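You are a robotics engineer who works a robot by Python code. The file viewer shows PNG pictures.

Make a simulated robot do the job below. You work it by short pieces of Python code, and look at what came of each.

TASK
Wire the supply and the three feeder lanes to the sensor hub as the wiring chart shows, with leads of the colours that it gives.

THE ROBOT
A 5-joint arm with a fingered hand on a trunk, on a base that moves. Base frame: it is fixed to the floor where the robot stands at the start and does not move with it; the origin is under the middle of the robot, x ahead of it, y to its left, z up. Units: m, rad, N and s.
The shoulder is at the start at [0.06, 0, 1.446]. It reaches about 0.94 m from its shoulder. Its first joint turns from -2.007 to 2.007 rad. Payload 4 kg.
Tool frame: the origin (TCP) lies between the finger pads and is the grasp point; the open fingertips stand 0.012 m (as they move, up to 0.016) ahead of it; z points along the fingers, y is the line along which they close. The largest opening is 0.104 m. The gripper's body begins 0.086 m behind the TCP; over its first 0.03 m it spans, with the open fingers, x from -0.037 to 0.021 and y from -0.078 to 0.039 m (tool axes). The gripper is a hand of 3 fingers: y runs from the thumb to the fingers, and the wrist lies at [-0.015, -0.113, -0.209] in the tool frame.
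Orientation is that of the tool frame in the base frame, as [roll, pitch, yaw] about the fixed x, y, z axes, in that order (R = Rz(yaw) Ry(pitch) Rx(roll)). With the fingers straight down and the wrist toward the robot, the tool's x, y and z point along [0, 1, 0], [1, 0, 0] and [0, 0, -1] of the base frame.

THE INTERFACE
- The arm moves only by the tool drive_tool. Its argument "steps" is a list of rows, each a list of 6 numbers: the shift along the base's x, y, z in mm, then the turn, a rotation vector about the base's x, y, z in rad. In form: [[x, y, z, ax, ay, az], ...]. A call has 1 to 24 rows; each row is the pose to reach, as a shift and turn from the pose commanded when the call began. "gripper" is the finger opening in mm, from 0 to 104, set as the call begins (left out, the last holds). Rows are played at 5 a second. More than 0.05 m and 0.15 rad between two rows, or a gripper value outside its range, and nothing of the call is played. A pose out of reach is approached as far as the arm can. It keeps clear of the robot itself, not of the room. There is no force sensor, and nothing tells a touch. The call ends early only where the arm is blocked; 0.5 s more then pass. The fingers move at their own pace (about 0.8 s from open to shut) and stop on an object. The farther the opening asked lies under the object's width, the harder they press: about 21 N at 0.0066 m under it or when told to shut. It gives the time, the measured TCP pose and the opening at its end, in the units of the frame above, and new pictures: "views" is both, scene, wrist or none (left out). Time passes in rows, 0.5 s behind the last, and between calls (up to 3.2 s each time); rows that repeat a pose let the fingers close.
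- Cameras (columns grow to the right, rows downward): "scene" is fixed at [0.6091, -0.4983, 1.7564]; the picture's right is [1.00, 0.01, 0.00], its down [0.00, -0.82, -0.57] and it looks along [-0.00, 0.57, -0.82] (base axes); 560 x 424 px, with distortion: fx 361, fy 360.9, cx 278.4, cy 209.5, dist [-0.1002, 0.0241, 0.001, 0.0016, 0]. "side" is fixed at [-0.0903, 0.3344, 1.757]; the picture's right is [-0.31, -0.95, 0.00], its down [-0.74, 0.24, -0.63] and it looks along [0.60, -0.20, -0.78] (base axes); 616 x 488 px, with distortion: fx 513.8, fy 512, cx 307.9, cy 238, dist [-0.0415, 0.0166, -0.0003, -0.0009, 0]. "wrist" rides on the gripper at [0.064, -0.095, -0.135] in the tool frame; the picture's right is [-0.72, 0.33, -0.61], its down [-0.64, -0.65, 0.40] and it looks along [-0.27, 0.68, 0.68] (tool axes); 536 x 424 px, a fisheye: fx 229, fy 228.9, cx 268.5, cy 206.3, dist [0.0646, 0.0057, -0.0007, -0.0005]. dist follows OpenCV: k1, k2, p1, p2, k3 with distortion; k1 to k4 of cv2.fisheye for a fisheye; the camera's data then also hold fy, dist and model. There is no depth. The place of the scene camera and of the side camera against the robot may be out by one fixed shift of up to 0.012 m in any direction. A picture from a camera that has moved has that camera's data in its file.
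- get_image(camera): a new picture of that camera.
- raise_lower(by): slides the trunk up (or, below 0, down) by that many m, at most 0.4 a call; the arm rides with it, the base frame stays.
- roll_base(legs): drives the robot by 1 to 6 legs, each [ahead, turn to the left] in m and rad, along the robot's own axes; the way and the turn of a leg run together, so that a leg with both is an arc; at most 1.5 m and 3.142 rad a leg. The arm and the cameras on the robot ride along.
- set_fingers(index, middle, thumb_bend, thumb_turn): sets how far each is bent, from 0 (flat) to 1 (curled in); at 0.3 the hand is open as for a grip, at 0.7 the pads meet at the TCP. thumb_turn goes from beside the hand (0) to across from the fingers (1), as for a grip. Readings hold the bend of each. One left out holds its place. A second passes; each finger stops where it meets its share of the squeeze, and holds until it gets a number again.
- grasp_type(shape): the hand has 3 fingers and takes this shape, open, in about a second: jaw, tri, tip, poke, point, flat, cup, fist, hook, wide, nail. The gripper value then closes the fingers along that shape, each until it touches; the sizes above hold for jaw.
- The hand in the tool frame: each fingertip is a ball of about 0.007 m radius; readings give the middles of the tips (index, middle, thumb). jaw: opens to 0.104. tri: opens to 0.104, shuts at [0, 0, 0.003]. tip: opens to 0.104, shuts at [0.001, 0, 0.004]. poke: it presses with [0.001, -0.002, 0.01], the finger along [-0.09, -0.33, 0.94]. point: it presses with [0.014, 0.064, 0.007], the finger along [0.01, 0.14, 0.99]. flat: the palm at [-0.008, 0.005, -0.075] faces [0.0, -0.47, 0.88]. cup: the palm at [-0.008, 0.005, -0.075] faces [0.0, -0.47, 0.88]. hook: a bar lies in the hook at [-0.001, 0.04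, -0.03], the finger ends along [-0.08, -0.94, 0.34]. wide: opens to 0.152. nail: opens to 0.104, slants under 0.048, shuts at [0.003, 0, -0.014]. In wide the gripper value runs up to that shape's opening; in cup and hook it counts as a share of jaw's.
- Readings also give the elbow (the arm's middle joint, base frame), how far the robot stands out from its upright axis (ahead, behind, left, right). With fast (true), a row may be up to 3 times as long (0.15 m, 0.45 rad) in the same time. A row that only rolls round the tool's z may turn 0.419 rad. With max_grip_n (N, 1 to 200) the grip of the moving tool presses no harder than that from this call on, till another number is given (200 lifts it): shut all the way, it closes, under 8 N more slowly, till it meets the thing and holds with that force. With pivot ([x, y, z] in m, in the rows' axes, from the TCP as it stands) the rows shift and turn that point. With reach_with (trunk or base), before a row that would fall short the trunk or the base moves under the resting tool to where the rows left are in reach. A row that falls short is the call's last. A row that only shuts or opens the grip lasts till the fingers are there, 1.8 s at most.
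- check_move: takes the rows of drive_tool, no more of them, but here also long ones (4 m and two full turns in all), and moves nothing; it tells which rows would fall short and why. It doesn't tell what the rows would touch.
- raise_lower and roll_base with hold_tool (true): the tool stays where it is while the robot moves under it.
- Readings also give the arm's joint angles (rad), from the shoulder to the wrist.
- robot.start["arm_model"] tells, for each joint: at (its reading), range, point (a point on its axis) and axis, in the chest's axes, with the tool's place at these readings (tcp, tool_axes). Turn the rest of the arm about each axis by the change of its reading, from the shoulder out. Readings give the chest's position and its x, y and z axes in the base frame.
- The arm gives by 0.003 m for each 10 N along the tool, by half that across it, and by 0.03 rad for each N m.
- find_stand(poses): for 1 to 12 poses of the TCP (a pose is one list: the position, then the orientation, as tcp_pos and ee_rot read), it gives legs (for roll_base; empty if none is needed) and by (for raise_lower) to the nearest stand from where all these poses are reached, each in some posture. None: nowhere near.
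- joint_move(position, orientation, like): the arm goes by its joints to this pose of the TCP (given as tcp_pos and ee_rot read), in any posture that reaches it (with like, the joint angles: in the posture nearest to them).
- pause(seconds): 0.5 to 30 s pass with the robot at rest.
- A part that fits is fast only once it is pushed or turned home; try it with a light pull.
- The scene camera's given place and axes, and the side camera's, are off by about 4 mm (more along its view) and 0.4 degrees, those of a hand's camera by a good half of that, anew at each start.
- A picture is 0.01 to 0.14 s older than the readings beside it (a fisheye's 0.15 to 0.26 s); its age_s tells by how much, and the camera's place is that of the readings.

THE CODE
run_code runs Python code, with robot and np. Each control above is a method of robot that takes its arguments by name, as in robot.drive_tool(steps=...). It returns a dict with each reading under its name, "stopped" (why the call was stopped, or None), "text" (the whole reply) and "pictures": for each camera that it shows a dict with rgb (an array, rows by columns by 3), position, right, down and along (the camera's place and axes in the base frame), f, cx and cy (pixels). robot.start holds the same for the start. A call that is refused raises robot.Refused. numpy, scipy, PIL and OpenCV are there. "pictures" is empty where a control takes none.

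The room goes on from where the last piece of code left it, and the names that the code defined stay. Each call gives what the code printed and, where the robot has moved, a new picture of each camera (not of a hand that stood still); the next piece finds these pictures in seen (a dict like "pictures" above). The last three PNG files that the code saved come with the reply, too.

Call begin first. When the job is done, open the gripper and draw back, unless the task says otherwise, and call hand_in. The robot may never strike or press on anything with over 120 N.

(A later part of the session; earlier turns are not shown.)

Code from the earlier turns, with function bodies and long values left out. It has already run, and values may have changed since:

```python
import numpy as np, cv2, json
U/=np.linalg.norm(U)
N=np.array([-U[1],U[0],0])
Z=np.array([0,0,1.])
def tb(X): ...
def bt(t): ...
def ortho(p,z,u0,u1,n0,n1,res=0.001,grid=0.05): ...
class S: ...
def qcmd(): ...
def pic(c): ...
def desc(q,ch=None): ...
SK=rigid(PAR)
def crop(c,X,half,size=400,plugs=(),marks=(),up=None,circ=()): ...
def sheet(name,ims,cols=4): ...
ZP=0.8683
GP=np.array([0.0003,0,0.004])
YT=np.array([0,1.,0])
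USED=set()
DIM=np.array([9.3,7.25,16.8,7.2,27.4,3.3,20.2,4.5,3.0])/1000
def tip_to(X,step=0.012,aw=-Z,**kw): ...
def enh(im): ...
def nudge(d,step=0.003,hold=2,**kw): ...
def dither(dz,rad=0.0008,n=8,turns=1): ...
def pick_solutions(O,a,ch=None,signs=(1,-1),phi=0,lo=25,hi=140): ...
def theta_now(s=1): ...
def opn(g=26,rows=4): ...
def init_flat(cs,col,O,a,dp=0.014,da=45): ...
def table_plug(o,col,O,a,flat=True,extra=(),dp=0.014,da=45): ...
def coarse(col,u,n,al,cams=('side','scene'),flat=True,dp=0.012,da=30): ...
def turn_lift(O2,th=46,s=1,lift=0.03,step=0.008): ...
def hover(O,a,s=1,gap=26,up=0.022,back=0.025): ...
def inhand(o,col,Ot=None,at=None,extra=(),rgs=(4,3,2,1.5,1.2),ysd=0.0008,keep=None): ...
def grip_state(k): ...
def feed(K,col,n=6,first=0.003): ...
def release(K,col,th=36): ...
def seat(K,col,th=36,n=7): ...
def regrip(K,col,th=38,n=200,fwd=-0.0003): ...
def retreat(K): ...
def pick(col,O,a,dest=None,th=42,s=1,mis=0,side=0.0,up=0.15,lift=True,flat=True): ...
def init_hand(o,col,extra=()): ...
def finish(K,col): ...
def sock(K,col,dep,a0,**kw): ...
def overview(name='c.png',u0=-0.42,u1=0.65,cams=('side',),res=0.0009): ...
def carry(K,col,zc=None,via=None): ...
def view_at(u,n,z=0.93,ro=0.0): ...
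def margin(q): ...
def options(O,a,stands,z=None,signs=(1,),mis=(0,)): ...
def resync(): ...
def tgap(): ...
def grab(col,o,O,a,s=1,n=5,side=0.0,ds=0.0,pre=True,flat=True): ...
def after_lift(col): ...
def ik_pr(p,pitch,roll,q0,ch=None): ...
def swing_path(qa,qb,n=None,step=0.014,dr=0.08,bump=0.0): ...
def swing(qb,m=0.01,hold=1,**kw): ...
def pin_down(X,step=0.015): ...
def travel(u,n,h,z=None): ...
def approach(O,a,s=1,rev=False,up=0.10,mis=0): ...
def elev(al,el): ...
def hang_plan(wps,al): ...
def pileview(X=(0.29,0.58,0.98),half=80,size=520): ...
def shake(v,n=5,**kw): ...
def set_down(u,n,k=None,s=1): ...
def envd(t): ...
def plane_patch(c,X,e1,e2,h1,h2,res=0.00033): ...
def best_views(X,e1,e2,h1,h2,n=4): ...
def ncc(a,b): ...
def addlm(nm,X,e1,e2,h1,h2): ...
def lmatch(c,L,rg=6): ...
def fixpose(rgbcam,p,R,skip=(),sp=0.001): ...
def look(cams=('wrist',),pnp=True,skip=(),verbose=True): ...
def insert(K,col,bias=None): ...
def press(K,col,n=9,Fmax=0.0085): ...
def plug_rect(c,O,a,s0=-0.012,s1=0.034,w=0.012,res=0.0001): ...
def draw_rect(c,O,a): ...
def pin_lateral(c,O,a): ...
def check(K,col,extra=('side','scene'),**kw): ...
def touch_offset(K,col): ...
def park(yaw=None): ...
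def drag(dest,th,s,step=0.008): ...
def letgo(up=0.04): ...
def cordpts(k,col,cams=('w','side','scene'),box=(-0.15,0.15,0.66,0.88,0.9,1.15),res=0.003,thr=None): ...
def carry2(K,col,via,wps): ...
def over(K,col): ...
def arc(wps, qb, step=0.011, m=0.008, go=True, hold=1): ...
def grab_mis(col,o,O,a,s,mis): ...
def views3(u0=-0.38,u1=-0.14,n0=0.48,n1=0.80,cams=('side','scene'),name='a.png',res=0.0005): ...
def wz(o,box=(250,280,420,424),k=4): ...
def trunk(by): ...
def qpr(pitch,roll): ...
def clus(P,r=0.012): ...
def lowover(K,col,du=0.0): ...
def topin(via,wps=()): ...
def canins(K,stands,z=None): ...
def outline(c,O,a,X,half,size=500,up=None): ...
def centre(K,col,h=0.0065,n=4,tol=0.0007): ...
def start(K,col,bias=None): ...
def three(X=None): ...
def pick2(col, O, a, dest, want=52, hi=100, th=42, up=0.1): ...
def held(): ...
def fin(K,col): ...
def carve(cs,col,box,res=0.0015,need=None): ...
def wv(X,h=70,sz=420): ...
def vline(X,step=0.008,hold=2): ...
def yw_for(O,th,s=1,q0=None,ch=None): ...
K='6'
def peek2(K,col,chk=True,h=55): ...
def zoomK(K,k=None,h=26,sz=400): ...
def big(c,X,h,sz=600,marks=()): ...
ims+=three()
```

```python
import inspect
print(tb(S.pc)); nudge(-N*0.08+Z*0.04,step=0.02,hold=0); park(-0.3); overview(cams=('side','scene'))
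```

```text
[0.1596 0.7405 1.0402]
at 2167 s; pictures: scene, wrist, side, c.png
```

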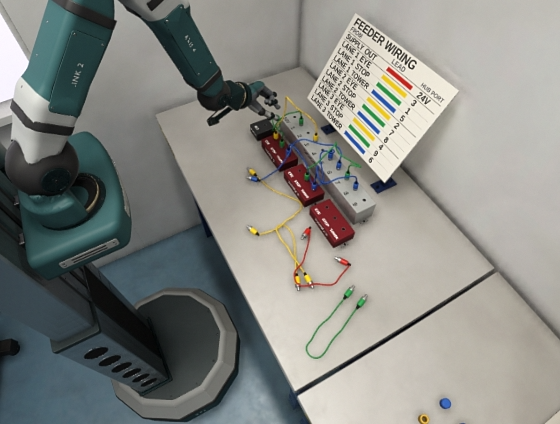

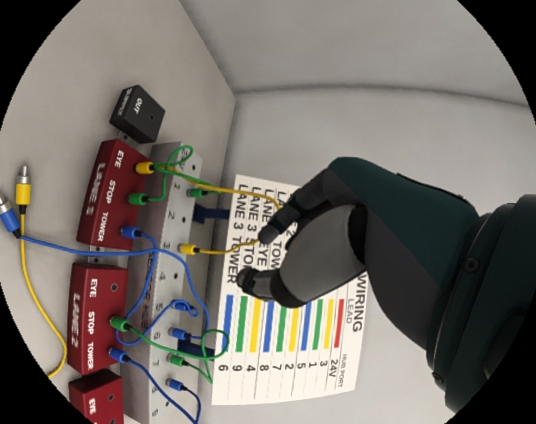

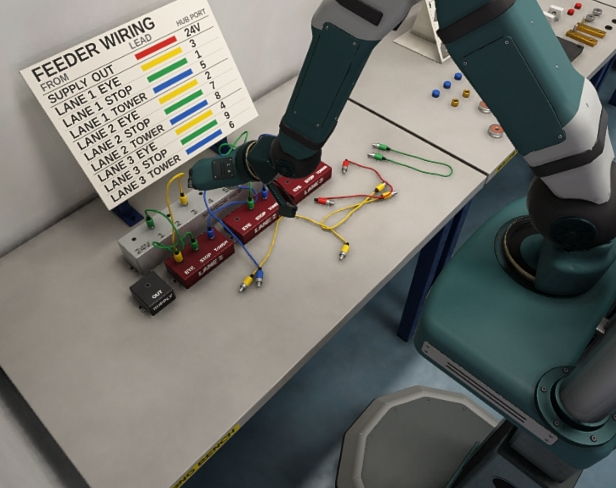

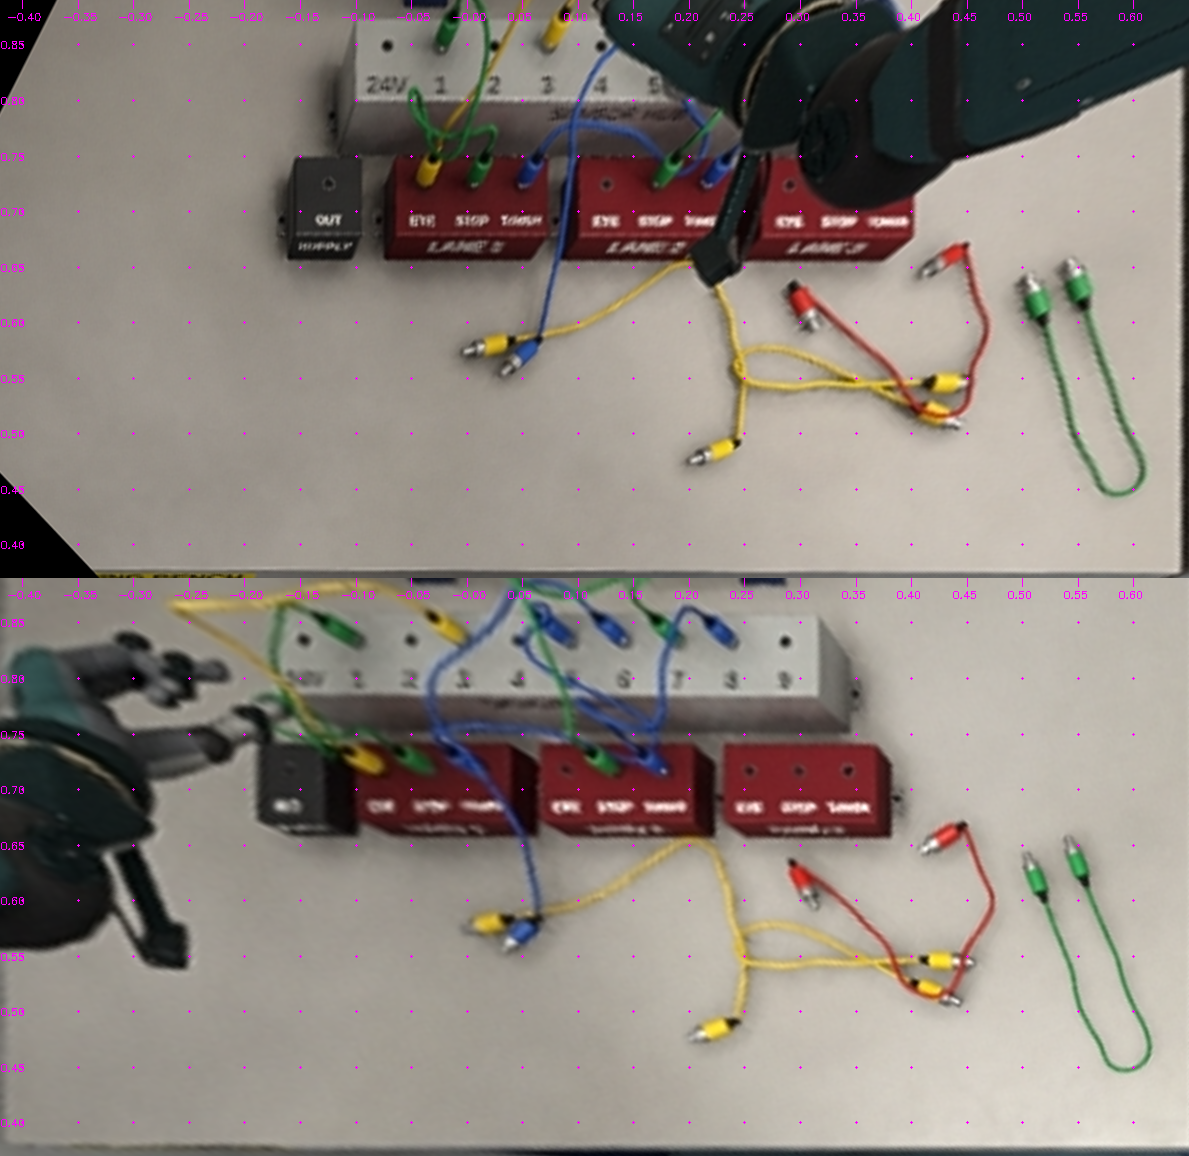

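```python
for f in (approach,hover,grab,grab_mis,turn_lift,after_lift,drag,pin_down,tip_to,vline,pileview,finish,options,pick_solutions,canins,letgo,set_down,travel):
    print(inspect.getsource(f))
O,a=coarse('b',0.048,0.568,220); Oy,ay=coarse('y',0.022,0.579,190)
```

```text
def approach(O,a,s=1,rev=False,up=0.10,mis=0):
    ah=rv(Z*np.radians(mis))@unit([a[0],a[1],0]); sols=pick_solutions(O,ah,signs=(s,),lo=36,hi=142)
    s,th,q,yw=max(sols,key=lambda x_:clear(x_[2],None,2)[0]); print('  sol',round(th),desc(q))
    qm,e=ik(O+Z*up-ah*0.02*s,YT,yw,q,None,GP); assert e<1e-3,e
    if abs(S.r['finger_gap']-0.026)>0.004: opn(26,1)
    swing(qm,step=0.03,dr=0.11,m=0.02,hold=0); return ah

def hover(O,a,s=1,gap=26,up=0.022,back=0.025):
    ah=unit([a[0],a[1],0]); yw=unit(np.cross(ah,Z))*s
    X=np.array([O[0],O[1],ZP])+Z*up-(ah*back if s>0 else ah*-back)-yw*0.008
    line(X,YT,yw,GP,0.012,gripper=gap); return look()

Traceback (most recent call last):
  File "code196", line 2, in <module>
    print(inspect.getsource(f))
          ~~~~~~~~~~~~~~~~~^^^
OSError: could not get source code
at 2167 s; pictures: none, as the robot has not moved
```

```python
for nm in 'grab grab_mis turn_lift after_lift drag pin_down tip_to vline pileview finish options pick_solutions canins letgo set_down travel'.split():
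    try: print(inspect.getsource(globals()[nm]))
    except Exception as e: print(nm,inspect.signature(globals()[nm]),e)
O,a=coarse('b',0.048,0.568,220); Oy,ay=coarse('y',0.022,0.579,190)
```

```text
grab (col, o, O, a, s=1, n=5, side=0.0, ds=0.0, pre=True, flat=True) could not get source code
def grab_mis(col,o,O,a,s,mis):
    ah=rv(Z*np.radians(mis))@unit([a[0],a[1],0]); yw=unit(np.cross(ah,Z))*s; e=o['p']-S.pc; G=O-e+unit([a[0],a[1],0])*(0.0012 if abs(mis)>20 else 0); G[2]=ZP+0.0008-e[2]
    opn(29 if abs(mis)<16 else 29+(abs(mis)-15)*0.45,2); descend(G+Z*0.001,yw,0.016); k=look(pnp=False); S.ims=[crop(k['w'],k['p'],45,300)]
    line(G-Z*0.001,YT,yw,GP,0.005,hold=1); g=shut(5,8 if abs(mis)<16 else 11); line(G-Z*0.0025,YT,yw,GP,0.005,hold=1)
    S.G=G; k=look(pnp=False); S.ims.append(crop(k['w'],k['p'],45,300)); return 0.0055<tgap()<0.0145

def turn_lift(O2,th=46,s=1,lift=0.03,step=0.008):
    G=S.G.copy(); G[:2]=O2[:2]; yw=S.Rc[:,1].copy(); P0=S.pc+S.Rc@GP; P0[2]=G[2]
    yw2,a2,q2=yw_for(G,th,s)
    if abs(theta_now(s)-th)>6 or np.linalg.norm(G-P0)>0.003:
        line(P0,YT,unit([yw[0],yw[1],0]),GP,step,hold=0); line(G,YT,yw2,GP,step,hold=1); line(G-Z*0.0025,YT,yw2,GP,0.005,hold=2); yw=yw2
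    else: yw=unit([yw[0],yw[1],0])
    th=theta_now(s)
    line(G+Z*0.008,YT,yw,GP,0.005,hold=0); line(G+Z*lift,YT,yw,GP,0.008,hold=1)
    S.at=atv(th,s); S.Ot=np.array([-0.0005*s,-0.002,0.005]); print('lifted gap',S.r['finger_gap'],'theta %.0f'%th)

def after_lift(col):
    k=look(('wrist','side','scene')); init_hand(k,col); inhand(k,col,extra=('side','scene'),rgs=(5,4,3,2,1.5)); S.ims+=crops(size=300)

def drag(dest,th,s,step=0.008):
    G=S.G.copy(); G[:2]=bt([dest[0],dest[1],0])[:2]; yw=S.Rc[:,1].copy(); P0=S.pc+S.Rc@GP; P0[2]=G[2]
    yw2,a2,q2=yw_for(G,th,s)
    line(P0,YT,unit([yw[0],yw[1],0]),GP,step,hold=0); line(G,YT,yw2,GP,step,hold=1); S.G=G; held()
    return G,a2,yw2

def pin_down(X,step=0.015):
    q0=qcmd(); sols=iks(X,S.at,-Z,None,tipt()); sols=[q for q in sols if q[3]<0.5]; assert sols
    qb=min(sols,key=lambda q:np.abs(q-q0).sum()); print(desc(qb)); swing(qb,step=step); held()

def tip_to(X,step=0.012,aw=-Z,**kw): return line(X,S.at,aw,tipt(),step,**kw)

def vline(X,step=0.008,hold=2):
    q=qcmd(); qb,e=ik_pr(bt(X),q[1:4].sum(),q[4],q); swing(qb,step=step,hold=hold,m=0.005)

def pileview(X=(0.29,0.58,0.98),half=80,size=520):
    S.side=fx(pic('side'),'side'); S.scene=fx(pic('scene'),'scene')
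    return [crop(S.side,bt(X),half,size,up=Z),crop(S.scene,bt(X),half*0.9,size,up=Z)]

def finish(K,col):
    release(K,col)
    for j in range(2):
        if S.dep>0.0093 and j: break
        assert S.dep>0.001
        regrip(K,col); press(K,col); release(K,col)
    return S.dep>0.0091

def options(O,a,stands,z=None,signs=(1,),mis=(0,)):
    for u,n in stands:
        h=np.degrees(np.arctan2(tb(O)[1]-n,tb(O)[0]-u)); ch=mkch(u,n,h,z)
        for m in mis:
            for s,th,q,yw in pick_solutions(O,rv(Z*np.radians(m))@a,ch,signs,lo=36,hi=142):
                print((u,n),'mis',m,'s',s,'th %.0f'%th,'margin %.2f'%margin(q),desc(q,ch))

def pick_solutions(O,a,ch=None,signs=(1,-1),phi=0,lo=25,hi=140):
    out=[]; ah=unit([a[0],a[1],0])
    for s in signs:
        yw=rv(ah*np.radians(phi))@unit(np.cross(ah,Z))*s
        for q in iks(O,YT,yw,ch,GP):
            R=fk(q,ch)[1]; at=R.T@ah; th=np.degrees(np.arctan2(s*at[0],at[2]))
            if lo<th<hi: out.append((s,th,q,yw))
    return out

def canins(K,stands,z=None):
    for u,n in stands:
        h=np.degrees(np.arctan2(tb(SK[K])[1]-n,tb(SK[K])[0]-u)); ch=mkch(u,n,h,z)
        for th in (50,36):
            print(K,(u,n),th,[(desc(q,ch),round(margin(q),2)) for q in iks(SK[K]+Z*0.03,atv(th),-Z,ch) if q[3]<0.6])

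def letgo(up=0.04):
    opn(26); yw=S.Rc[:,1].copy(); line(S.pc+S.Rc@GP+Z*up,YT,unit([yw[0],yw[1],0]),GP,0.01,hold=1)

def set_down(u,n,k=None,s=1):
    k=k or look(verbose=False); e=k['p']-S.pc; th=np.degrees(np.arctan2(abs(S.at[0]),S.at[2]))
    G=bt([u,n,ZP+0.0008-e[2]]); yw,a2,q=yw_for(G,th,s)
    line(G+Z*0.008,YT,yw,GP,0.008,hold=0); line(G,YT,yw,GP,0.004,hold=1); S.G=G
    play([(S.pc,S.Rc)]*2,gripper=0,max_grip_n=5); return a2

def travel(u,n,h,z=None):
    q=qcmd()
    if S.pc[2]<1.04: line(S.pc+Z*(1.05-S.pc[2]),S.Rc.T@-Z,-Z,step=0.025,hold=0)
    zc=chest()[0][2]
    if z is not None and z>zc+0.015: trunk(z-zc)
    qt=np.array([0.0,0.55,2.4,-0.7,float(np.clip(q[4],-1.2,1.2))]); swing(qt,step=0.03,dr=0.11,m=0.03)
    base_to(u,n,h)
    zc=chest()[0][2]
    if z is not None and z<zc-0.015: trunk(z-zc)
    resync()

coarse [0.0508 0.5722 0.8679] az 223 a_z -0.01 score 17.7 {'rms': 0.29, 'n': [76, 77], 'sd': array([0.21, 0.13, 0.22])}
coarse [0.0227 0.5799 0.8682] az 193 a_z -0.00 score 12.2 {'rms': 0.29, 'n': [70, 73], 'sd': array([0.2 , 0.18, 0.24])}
at 2167 s; pictures: none, as the robot has not moved
```

```python
sheet('a.png',pileview((0.07,0.64,0.90),70,520),2)
```

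```text
at 2167 s; pictures: a.png
```

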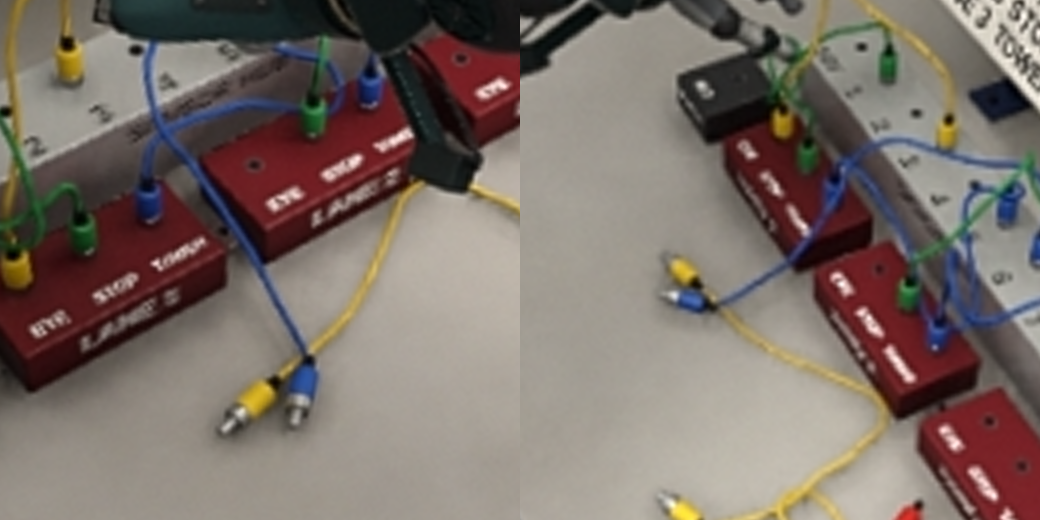

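```python
P=carve([S.side,S.scene],'b',(0.03,0.12,0.585,0.72,0.864,0.98),0.002,need=2)
for n0 in np.arange(0.585,0.72,0.012):
    m=(P[:,1]>=n0)&(P[:,1]<n0+0.012)
    if m.any(): print(round(n0,3),clus(P[m],0.01))
print(GP,YT,desc(qcmd()))
```

```text
0.609 [([0.068, 0.614, 0.88], 4)]
0.645 [([0.071, 0.65, 0.898], 76)]
0.657 [([0.07, 0.66, 0.903], 45)]
0.681 [([0.059, 0.688, 0.943], 95), ([0.063, 0.687, 0.931], 34), ([0.073, 0.69, 0.976], 41), ([0.083, 0.686, 0.977], 18)]
0.693 [([0.037, 0.701, 0.914], 208), ([0.038, 0.701, 0.928], 31), ([0.041, 0.703, 0.901], 2), ([0.055, 0.7, 0.956], 164), ([0.06, 0.696, 0.942], 77), ([0.067, 0.698, 0.971], 150), ([0.063, 0.694, 0.931], 2), ([0.078, 0.7, 0.967], 16), ([0.076, 0.693, 0.976], 6), ([0.093, 0.702, 0.963], 2)]
0.705 [([0.038, 0.708, 0.918], 218), ([0.037, 0.707, 0.904], 46), ([0.043, 0.71, 0.941], 156), ([0.053, 0.71, 0.956], 288), ([0.061, 0.713, 0.948], 69), ([0.06, 0.707, 0.964], 28), ([0.071, 0.709, 0.957], 150), ([0.083, 0.712, 0.95], 105), ([0.089, 0.707, 0.957], 31), ([0.099, 0.712, 0.947], 99), ([0.114, 0.714, 0.942], 16)]
0.717 [([0.051, 0.718, 0.939], 54), ([0.061, 0.718, 0.945], 79), ([0.053, 0.718, 0.964], 8), ([0.071, 0.719, 0.941], 19), ([0.079, 0.718, 0.945], 60), ([0.094, 0.718, 0.941], 69), ([0.11, 0.718, 0.937], 58), ([0.118, 0.719, 0.93], 4)]
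[0.0003 0.     0.004 ] [0. 1. 0.] q=[-0.3   0.62  2.2  -0.7  -0.88] psi=108 zaz=64 yaz=146 clr=(0.1746, 'plugs', 2)
at 2167 s; pictures: none, as the robot has not moved
```

```python
ok=pick('y',Oy,ay,lift=False,side=0.003,up=0.07); print(ok,tgap(),theta_now(1))
```

```text
sol 86 q=[-0.3   1.12  1.99 -0.62  0.12] psi=108 zaz=-167 yaz=103 clr=(0.0191, 'table', 2)
pnp 9 bad [] true-cmd [ 0.1 -0.4 -0.5]
plug [0.0231 0.5799 0.8683] az 193.4 a_z 0.000 score 10.7 {'rms': 0.28, 'n': [61], 'sd': array([0.11, 0.08, 0.1 ])}
plug [0.0229 0.5794 0.8683] az 197.8 a_z -0.000 score 8.1 {'rms': 0.26, 'n': [36], 'sd': array([0.13, 0.11, 0.1 ])}
   off along 0.9 side -0.1 yaw 4
shut gap 0.0127
True 0.009 86.42548091476719
at 2178 s; pictures: scene, wrist, side, a.png
```

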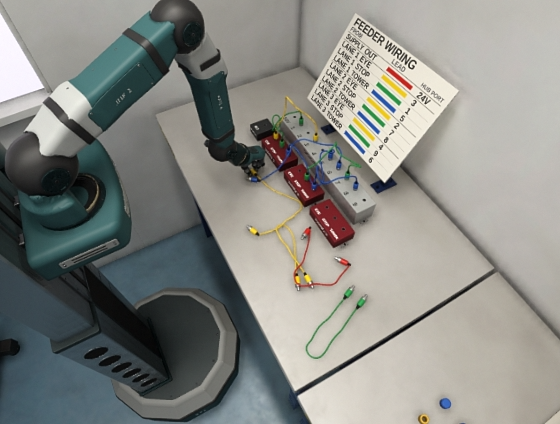

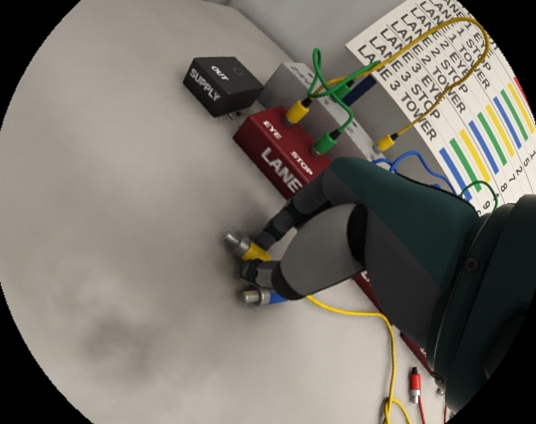

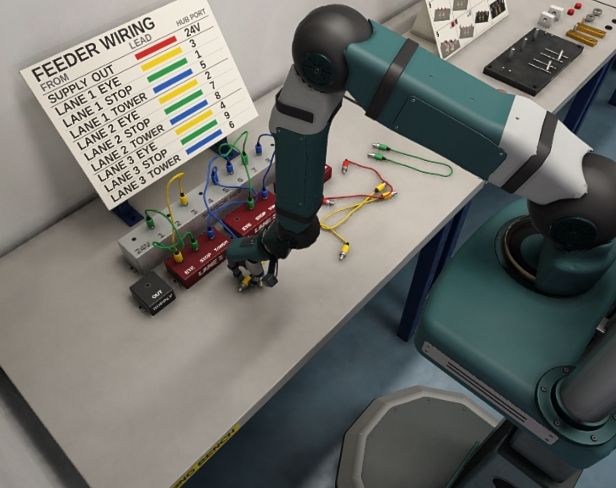

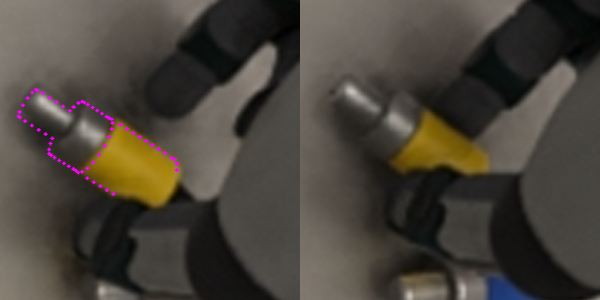

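```python
drag((0.008,0.610),86,1); letgo(0.05); k=look(('wrist','side','scene')); S.side=k['side'];S.scene=k['scene']
sheet('a.png',[enh(crop(k['w'],bt([0.045,0.585,ZP]),70,520)),ortho(k['w'],ZP,-0.04,0.14,0.52,0.66,0.0003)],2)
```

```text
pnp 6 bad ['f2S+18'] true-cmd [ 0.5 -0.5 -0.4]
Traceback (most recent call last):
  File "code201", line 2, in <module>
    sheet('a.png',[enh(crop(k['w'],bt([0.045,0.585,ZP]),70,520)),ortho(k['w'],ZP,-0.04,0.14,0.52,0.66,0.0003)],2)
    ~~~~~^^^^^^^^^^^^^^^^^^^^^^^^^^^^^^^^^^^^^^^^^^^^^^^^^^^^^^^^^^^^^^^^^^^^^^^^^^^^^^^^^^^^^^^^^^^^^^^^^^^^^^^^
  File "code15", line 104, in sheet
    Image.fromarray(np.vstack([np.hstack(ims[i:i+cols]) for i in range(0,len(ims),cols)])).save(name)
                               ~~~~~~~~~^^^^^^^^^^^^^^^
ValueError: all the input array dimensions except for the concatenation axis must match exactly, but along dimension 0, the array at index 0 has size 520 and the array at index 1 has size 467
at 2183 s; pictures: scene, wrist, side
```

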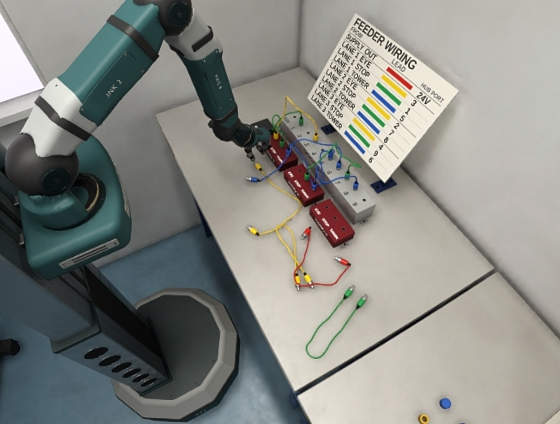

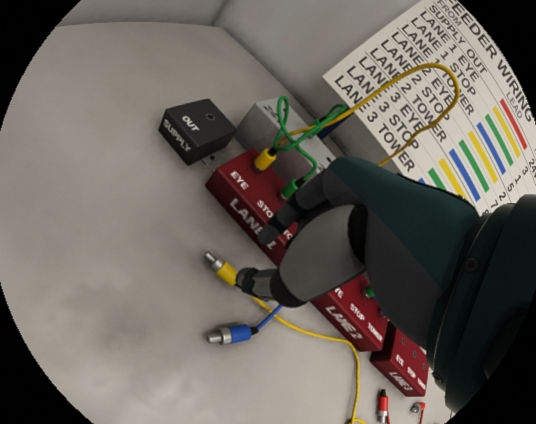

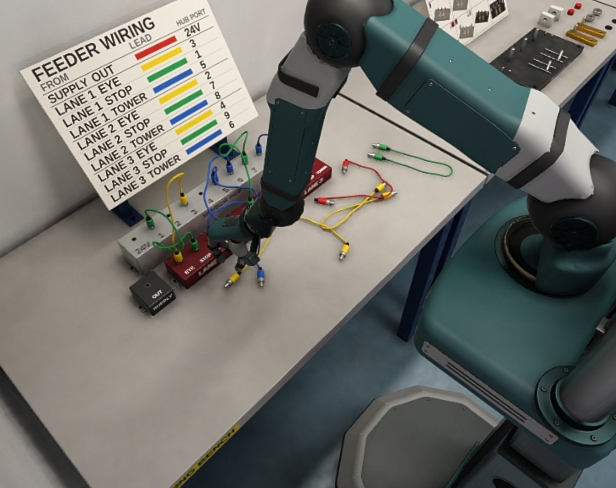

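```python
O,a=coarse('b',0.051,0.570,232)
ok=pick('b',O,a,(0.058,0.570),th=42,up=0.05); print(ok,tgap(),tb(S.pc))
```

```text
coarse [0.0531 0.571  0.868 ] az 228 a_z -0.01 score 16.3 {'rms': 0.26, 'n': [71, 72], 'sd': array([0.21, 0.13, 0.21])}
  sol 115 q=[-0.31  1.15  2.08 -0.85 -0.66] psi=109 zaz=48 yaz=138 clr=(0.0171, 'table', 2)
pnp 6 bad [] true-cmd [-0.1 -0.5 -0.8]
plug [0.0534 0.5708 0.8683] az 228.1 a_z -0.001 score 13.5 {'rms': 0.23, 'n': [64], 'sd': array([0.16, 0.1 , 0.1 ])}
plug [0.0527 0.5706 0.8683] az 228.8 a_z 0.000 score 11.3 {'rms': 0.21, 'n': [43], 'sd': array([0.22, 0.12, 0.1 ])}
   off along 2.2 side -1.5 yaw 1
plug [0.0529 0.571  0.8683] az 228.3 a_z 0.000 score 11.5 {'rms': 0.21, 'n': [44], 'sd': array([0.22, 0.12, 0.1 ])}
   off along -0.7 side 0.9 yaw -0
shut gap 0.0135
lifted gap 0.0071 theta 42
pnp 17 bad [] true-cmd [0.9 0.9 0. ]
inhand O [-1.5  0.7  2.4] th 44.1 ay -5.4 tip [17.5 -1.9 22. ] fwd 0.3 gap 0.0071 {'rms': 0.32, 'n': [43, 40, 27], 'sd': array([0.28, 0.19, 0.39])}
True 0.007299999999999999 [0.0607 0.5683 0.9024]
at 2207 s; pictures: scene, wrist, side, a.png
```

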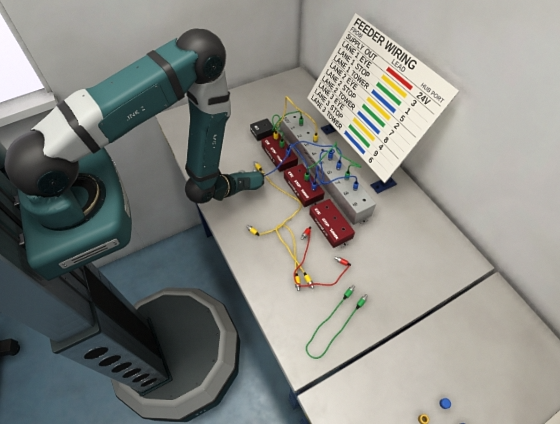

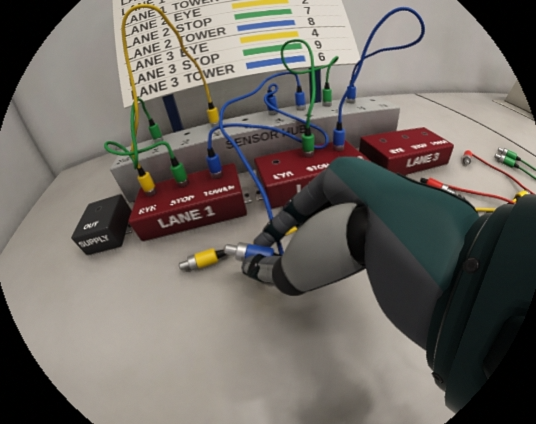

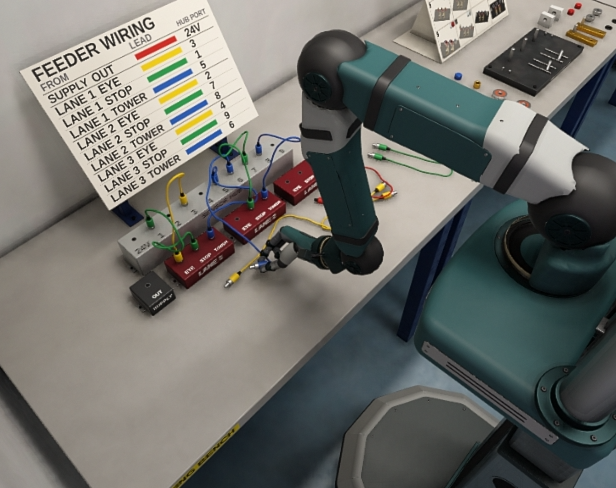

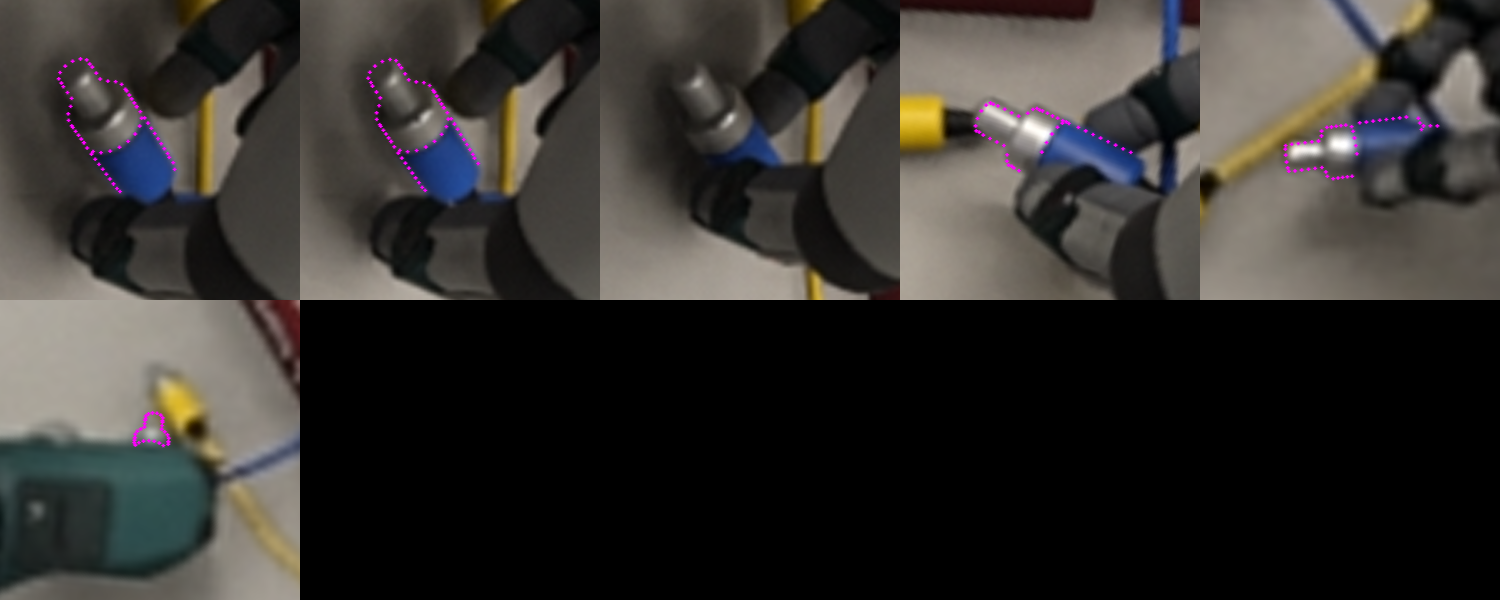

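```python
S.K='3T'
k=look(('wrist','side','scene'),verbose=False)
print('blue arch',clus(cordpts(k,'b',box=(0.19,0.36,0.6,0.85,0.95,1.13)),0.02))
print('green',clus(cordpts(k,'g',box=(0.1,0.3,0.6,0.85,0.96,1.13)),0.02))
topin((0.085,0.61,1.0),[(0.11,0.63,1.07),(0.15,0.635,1.12)])
sheet('a.png',pileview((0.18,0.72,1.03),95,560),2)
```

```text
blue arch [([0.193, 0.8, 0.954], 5), ([0.2, 0.847, 1.001], 60), ([0.209, 0.705, 0.968], 239), ([0.204, 0.786, 0.977], 10), ([0.217, 0.696, 1.003], 140), ([0.226, 0.688, 1.034], 70), ([0.24, 0.675, 1.059], 100), ([0.228, 0.719, 0.962], 16), ([0.249, 0.763, 0.975], 59), ([0.266, 0.729, 1.023], 31), ([0.266, 0.66, 1.058], 64), ([0.27, 0.794, 0.955], 135), ([0.276, 0.699, 1.025], 83), ([0.272, 0.742, 1.013], 19), ([0.283, 0.674, 1.038], 30)]
green [([0.108, 0.64, 1.039], 30), ([0.111, 0.641, 1.058], 12), ([0.163, 0.79, 1.012], 151), ([0.165, 0.711, 0.971], 156), ([0.178, 0.773, 1.026], 175), ([0.172, 0.82, 1.073], 29), ([0.175, 0.732, 0.997], 97), ([0.194, 0.803, 0.986], 203), ([0.179, 0.746, 1.019], 18), ([0.192, 0.849, 1.03], 7), ([0.199, 0.788, 1.005], 46), ([0.216, 0.82, 0.975], 368), ([0.224, 0.841, 0.962], 26), ([0.227, 0.797, 0.974], 27), ([0.242, 0.806, 0.996], 175), ([0.244, 0.823, 0.984], 48)]
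q=[-0.25  0.79  2.34 -1.01 -0.94] psi=105 zaz=61 yaz=145 clr=(0.1322, 'plugs', 2)
at 2218 s; pictures: scene, wrist, side, a.png
```

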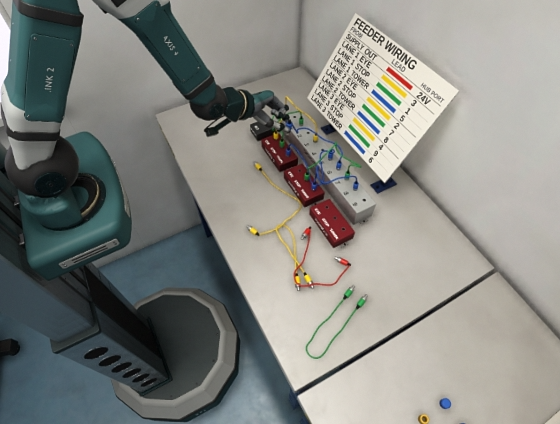

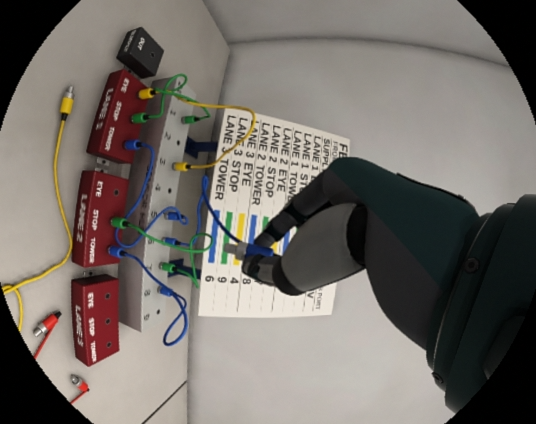

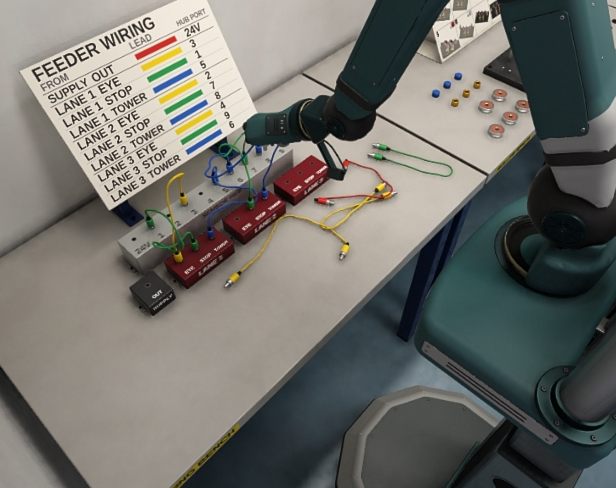

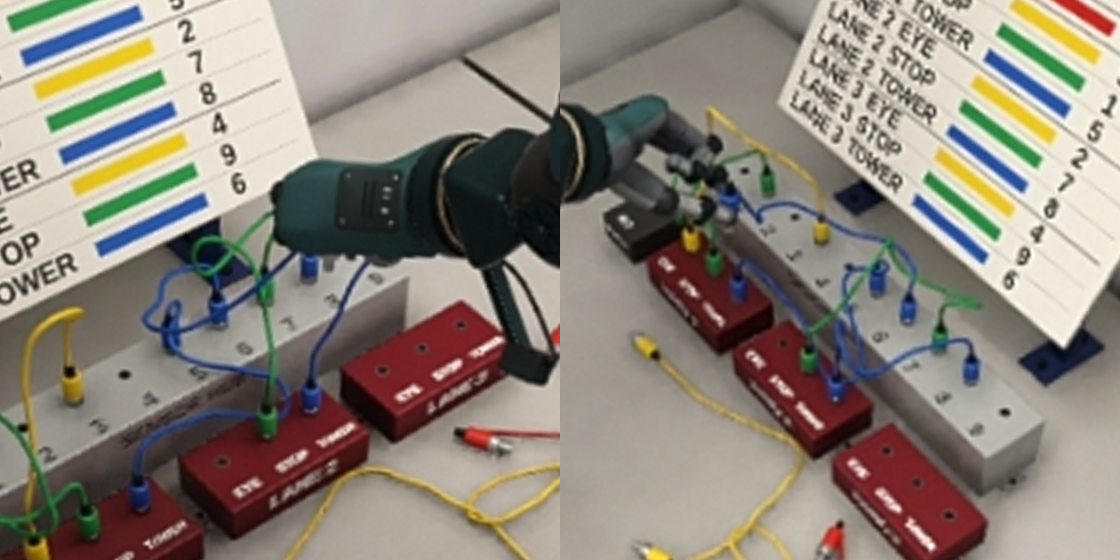

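```python
for w in [(0.20,0.625,1.16),(0.27,0.62,1.16)]: tip_to(bt(w),0.012,hold=0,chk=0.01); held()
a1=pileview((0.22,0.72,1.05),95,500); w1=pic('wrist')['rgb']
for w in [(0.345,0.625,1.13)]: tip_to(bt(w),0.012,hold=1,chk=0.01); held()
sheet('a.png',a1+pileview((0.25,0.72,1.03),95,500),2)
```

```text
at 2223 s; pictures: scene, wrist, side, a.png
```

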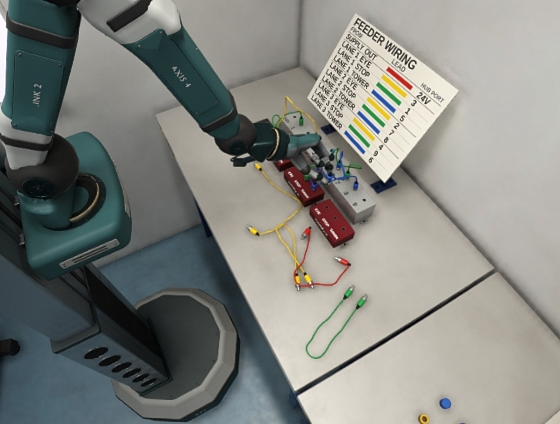

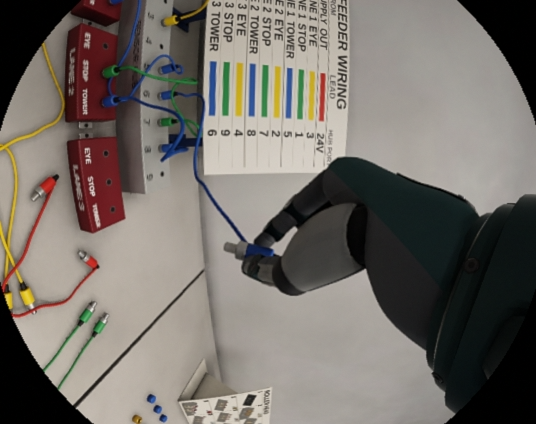

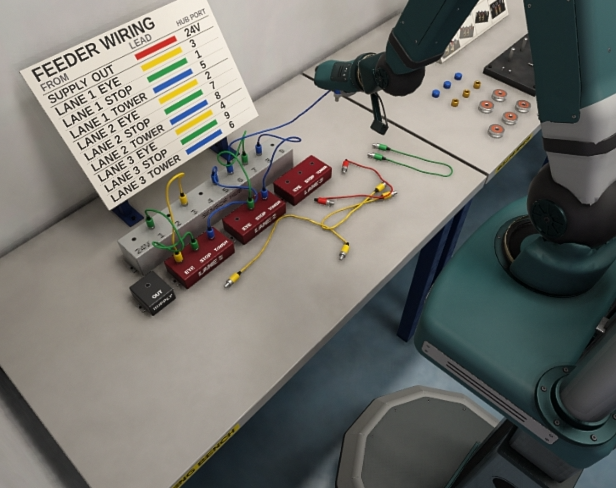

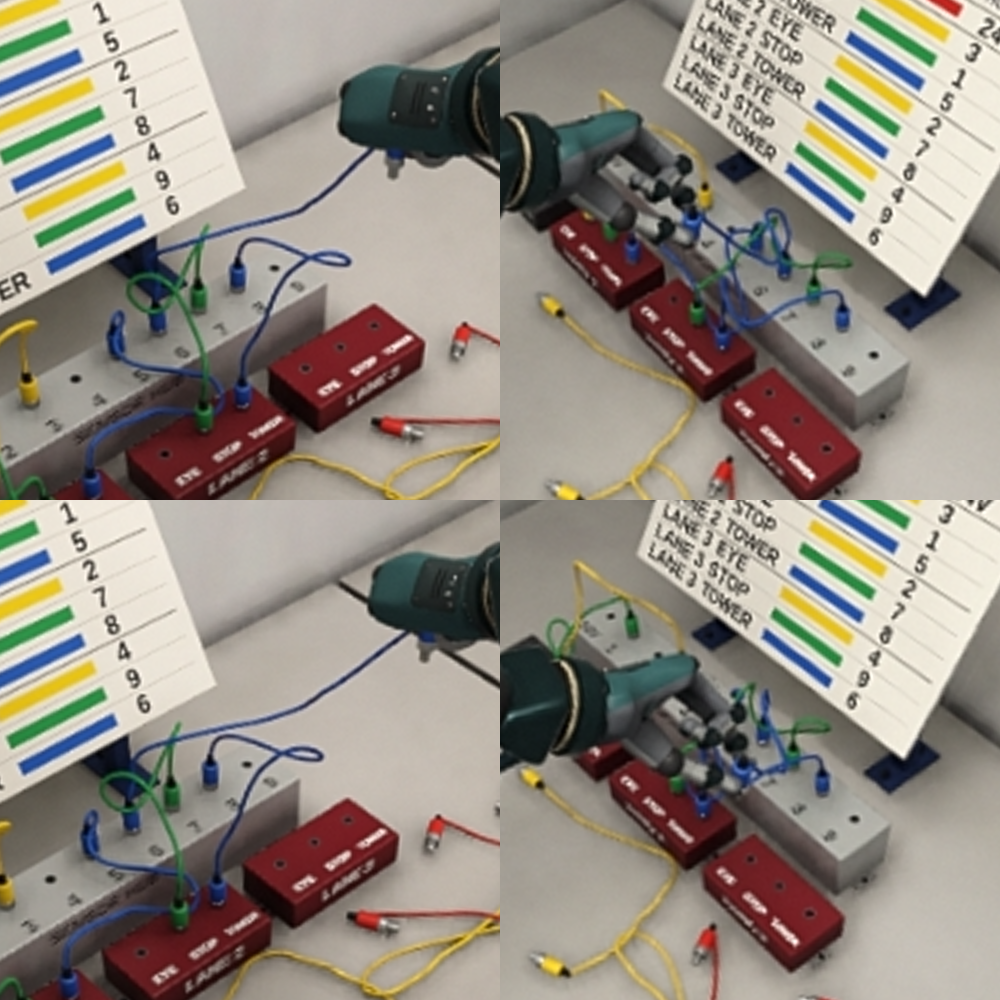

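```python
for w in [(0.385,0.63,1.06),(0.39,0.625,0.97),(0.38,0.63,0.92)]: tip_to(bt(w),0.012,hold=0,chk=0.01); held()
lowover('3T','b')
sheet('b.png',pileview((0.29,0.72,0.98),80,500),2)
```

```text
pnp 10 bad ['t7'] true-cmd [0.1 0.3 0.1]
inhand O [-1.2  0.7  2.9] th 49.3 ay -2.3 tip [19.5 -0.4 20.7] fwd 0.6 gap 0.0071 {'rms': 0.28, 'n': [46, 4, 35], 'sd': array([0.24, 0.1 , 0.13])}
  lat 0.0 q 1.72 tip-socket [ -2.7 -49.3   9.8] axis [-0.102  0.009 -0.995]
pnp 9 bad ['t7'] true-cmd [0.9 0.8 0.6]
inhand O [-1.2  0.5  2.8] th 49.7 ay -0.9 tip [19.7  0.1 20.5] fwd 0.6 gap 0.0079 {'rms': 0.22, 'n': [48, 0, 36], 'sd': array([0.21, 0.1 , 0.12])}
  lat 0.1 q 1.82 tip-socket [0.4 0.7 7. ] axis [-0.015  0.017 -1.   ]
at 2236 s; pictures: scene, wrist, side, a.png, b.png
```

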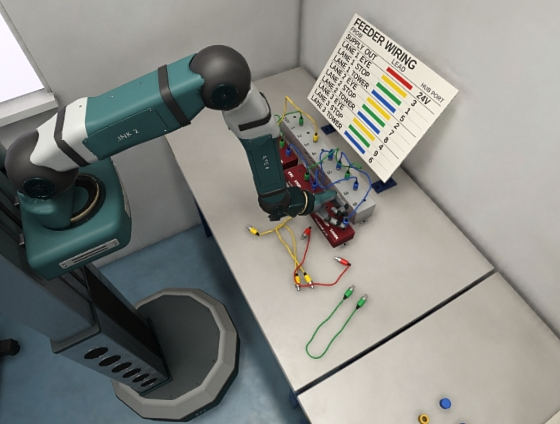

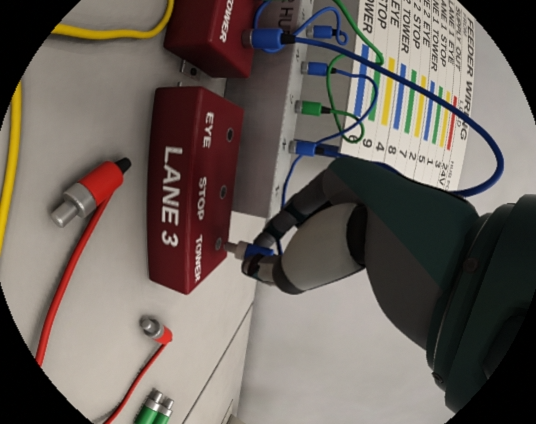

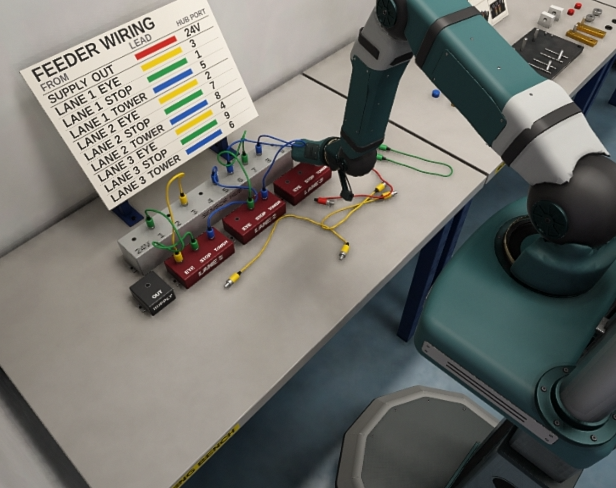

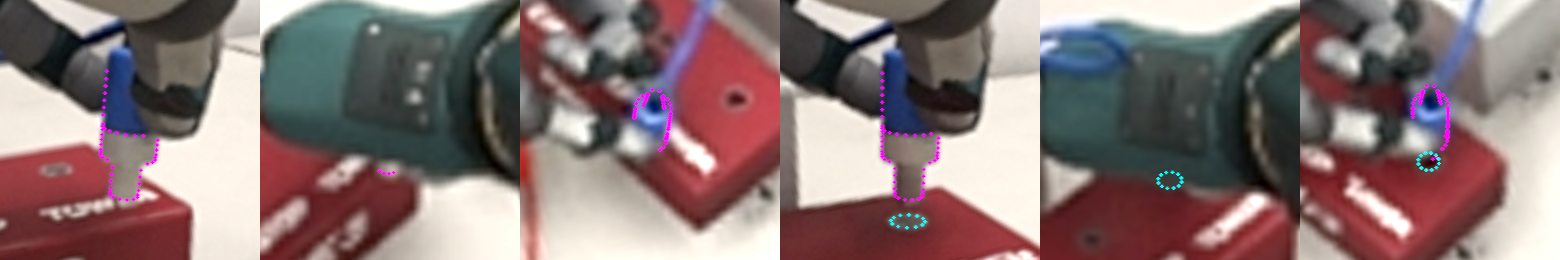

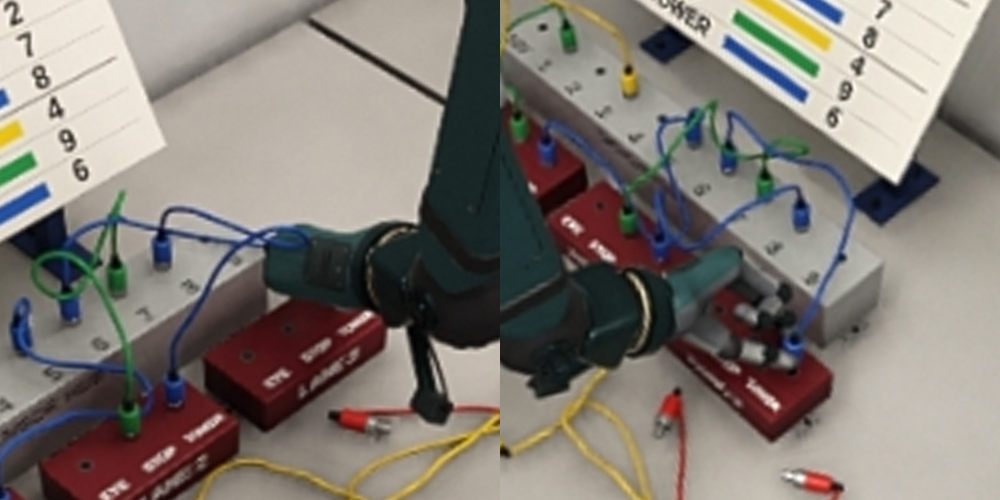

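```python
ok=start('3T','b'); print(ok,S.dep)
sheet('b.png',S.ims[-5:]+[enh(crop(S.k['w'],SK['3T']+Z*0.012,24,220,up=Z))],6)
```

```text
pnp 9 bad [] true-cmd [0.9 0.6 1. ]
inhand O [-1.2  0.4  2.8] th 49.9 ay -0.7 tip [19.8  0.1 20.4] fwd 0.6 gap 0.0079 {'rms': 0.22, 'n': [47, 0, 38], 'sd': array([0.18, 0.09, 0.1 ])}
  lat 0.1 q 1.81 tip-socket [-0.1 -0.3  6.9] axis [-0.021  0.018 -1.   ]
 dep 1.8 lean 2,0 give 0.5 pnp 7 al -3.0 fw 0.3 gap 7
 dep 2.3 lean -1,-0 give 0.7 pnp 6 al -3.4 fw 0.3 gap 7
 dep 3.0 lean -1,-1 give 1.3 pnp 7 al -3.6 fw 0.3 gap 7
 dep 4.4 lean 0,1 give 1.8 pnp 6 al -3.6 fw 0.3 gap 7
   kinematic depth 4.8
True 0.004441747185265757
at 2253 s; pictures: scene, wrist, side, b.png
```

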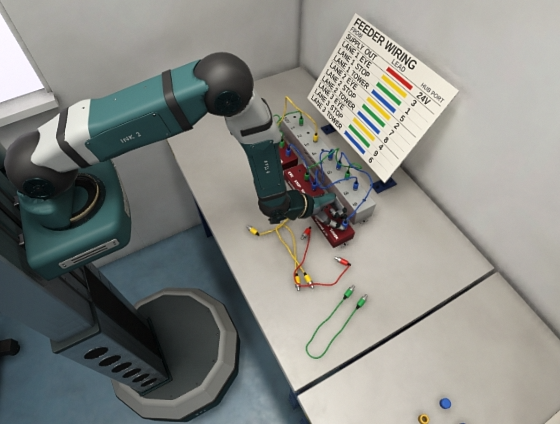

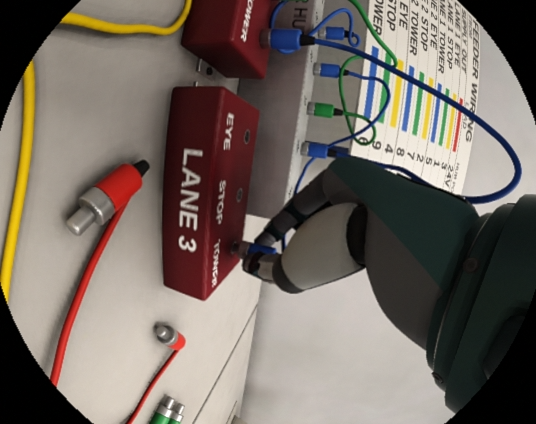

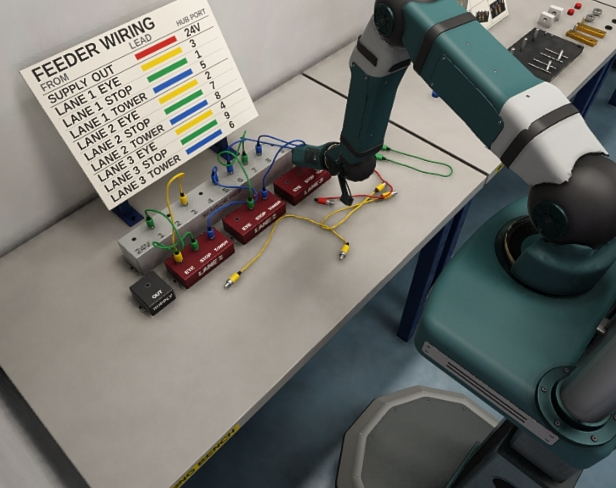

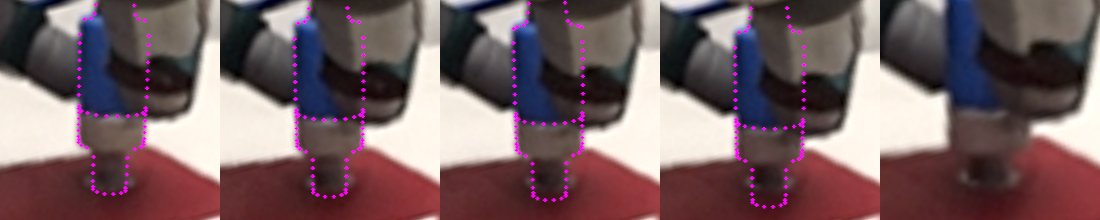

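```python
ok=fin('3T','b')
```

```text
dep 4.6 lean -2,1 give -0.3 pnp 12 al 18.9 fw -3.2 gap 25
 dep 4.2 lean -1,-0 give -0.1 pnp 9 al 2.8 fw -1.2 gap 25
 dep 4.4 lean -1,0 give -0.6 pnp 9 al 2.8 fw -1.5 gap 25
shut gap 0.0053
 dep 4.3 lean -2,1 give -0.6 pnp 9 al 1.2 fw -1.3 gap 4
 dep 4.3 lean -0,0 give 1.0 pnp 9 al 1.1 fw -1.3 gap 4
 dep 4.9 lean 1,1 give 2.2 pnp 9 al 0.7 fw -1.0 gap 4
 dep 5.6 lean 1,0 give 3.1 pnp 9 al 0.4 fw -1.2 gap 4
 dep 6.3 lean 0,1 give 4.3 pnp 8 al 0.6 fw -0.7 gap 4
 dep 9.6 lean 1,-1 give 3.2 pnp 9 al 0.7 fw -1.4 gap 4
 dep 10.3 lean 1,-0 give 4.0 pnp 10 al 0.3 fw -1.2 gap 4
 dep 10.5 lean 1,0 give 5.6 pnp 10 al -0.0 fw -0.6 gap 4
 dep 10.8 lean 1,2 give -0.8 pnp 12 al 24.1 fw -0.6 gap 26
SEATED 3T
at 2287 s; pictures: scene, wrist, side, b.png
```

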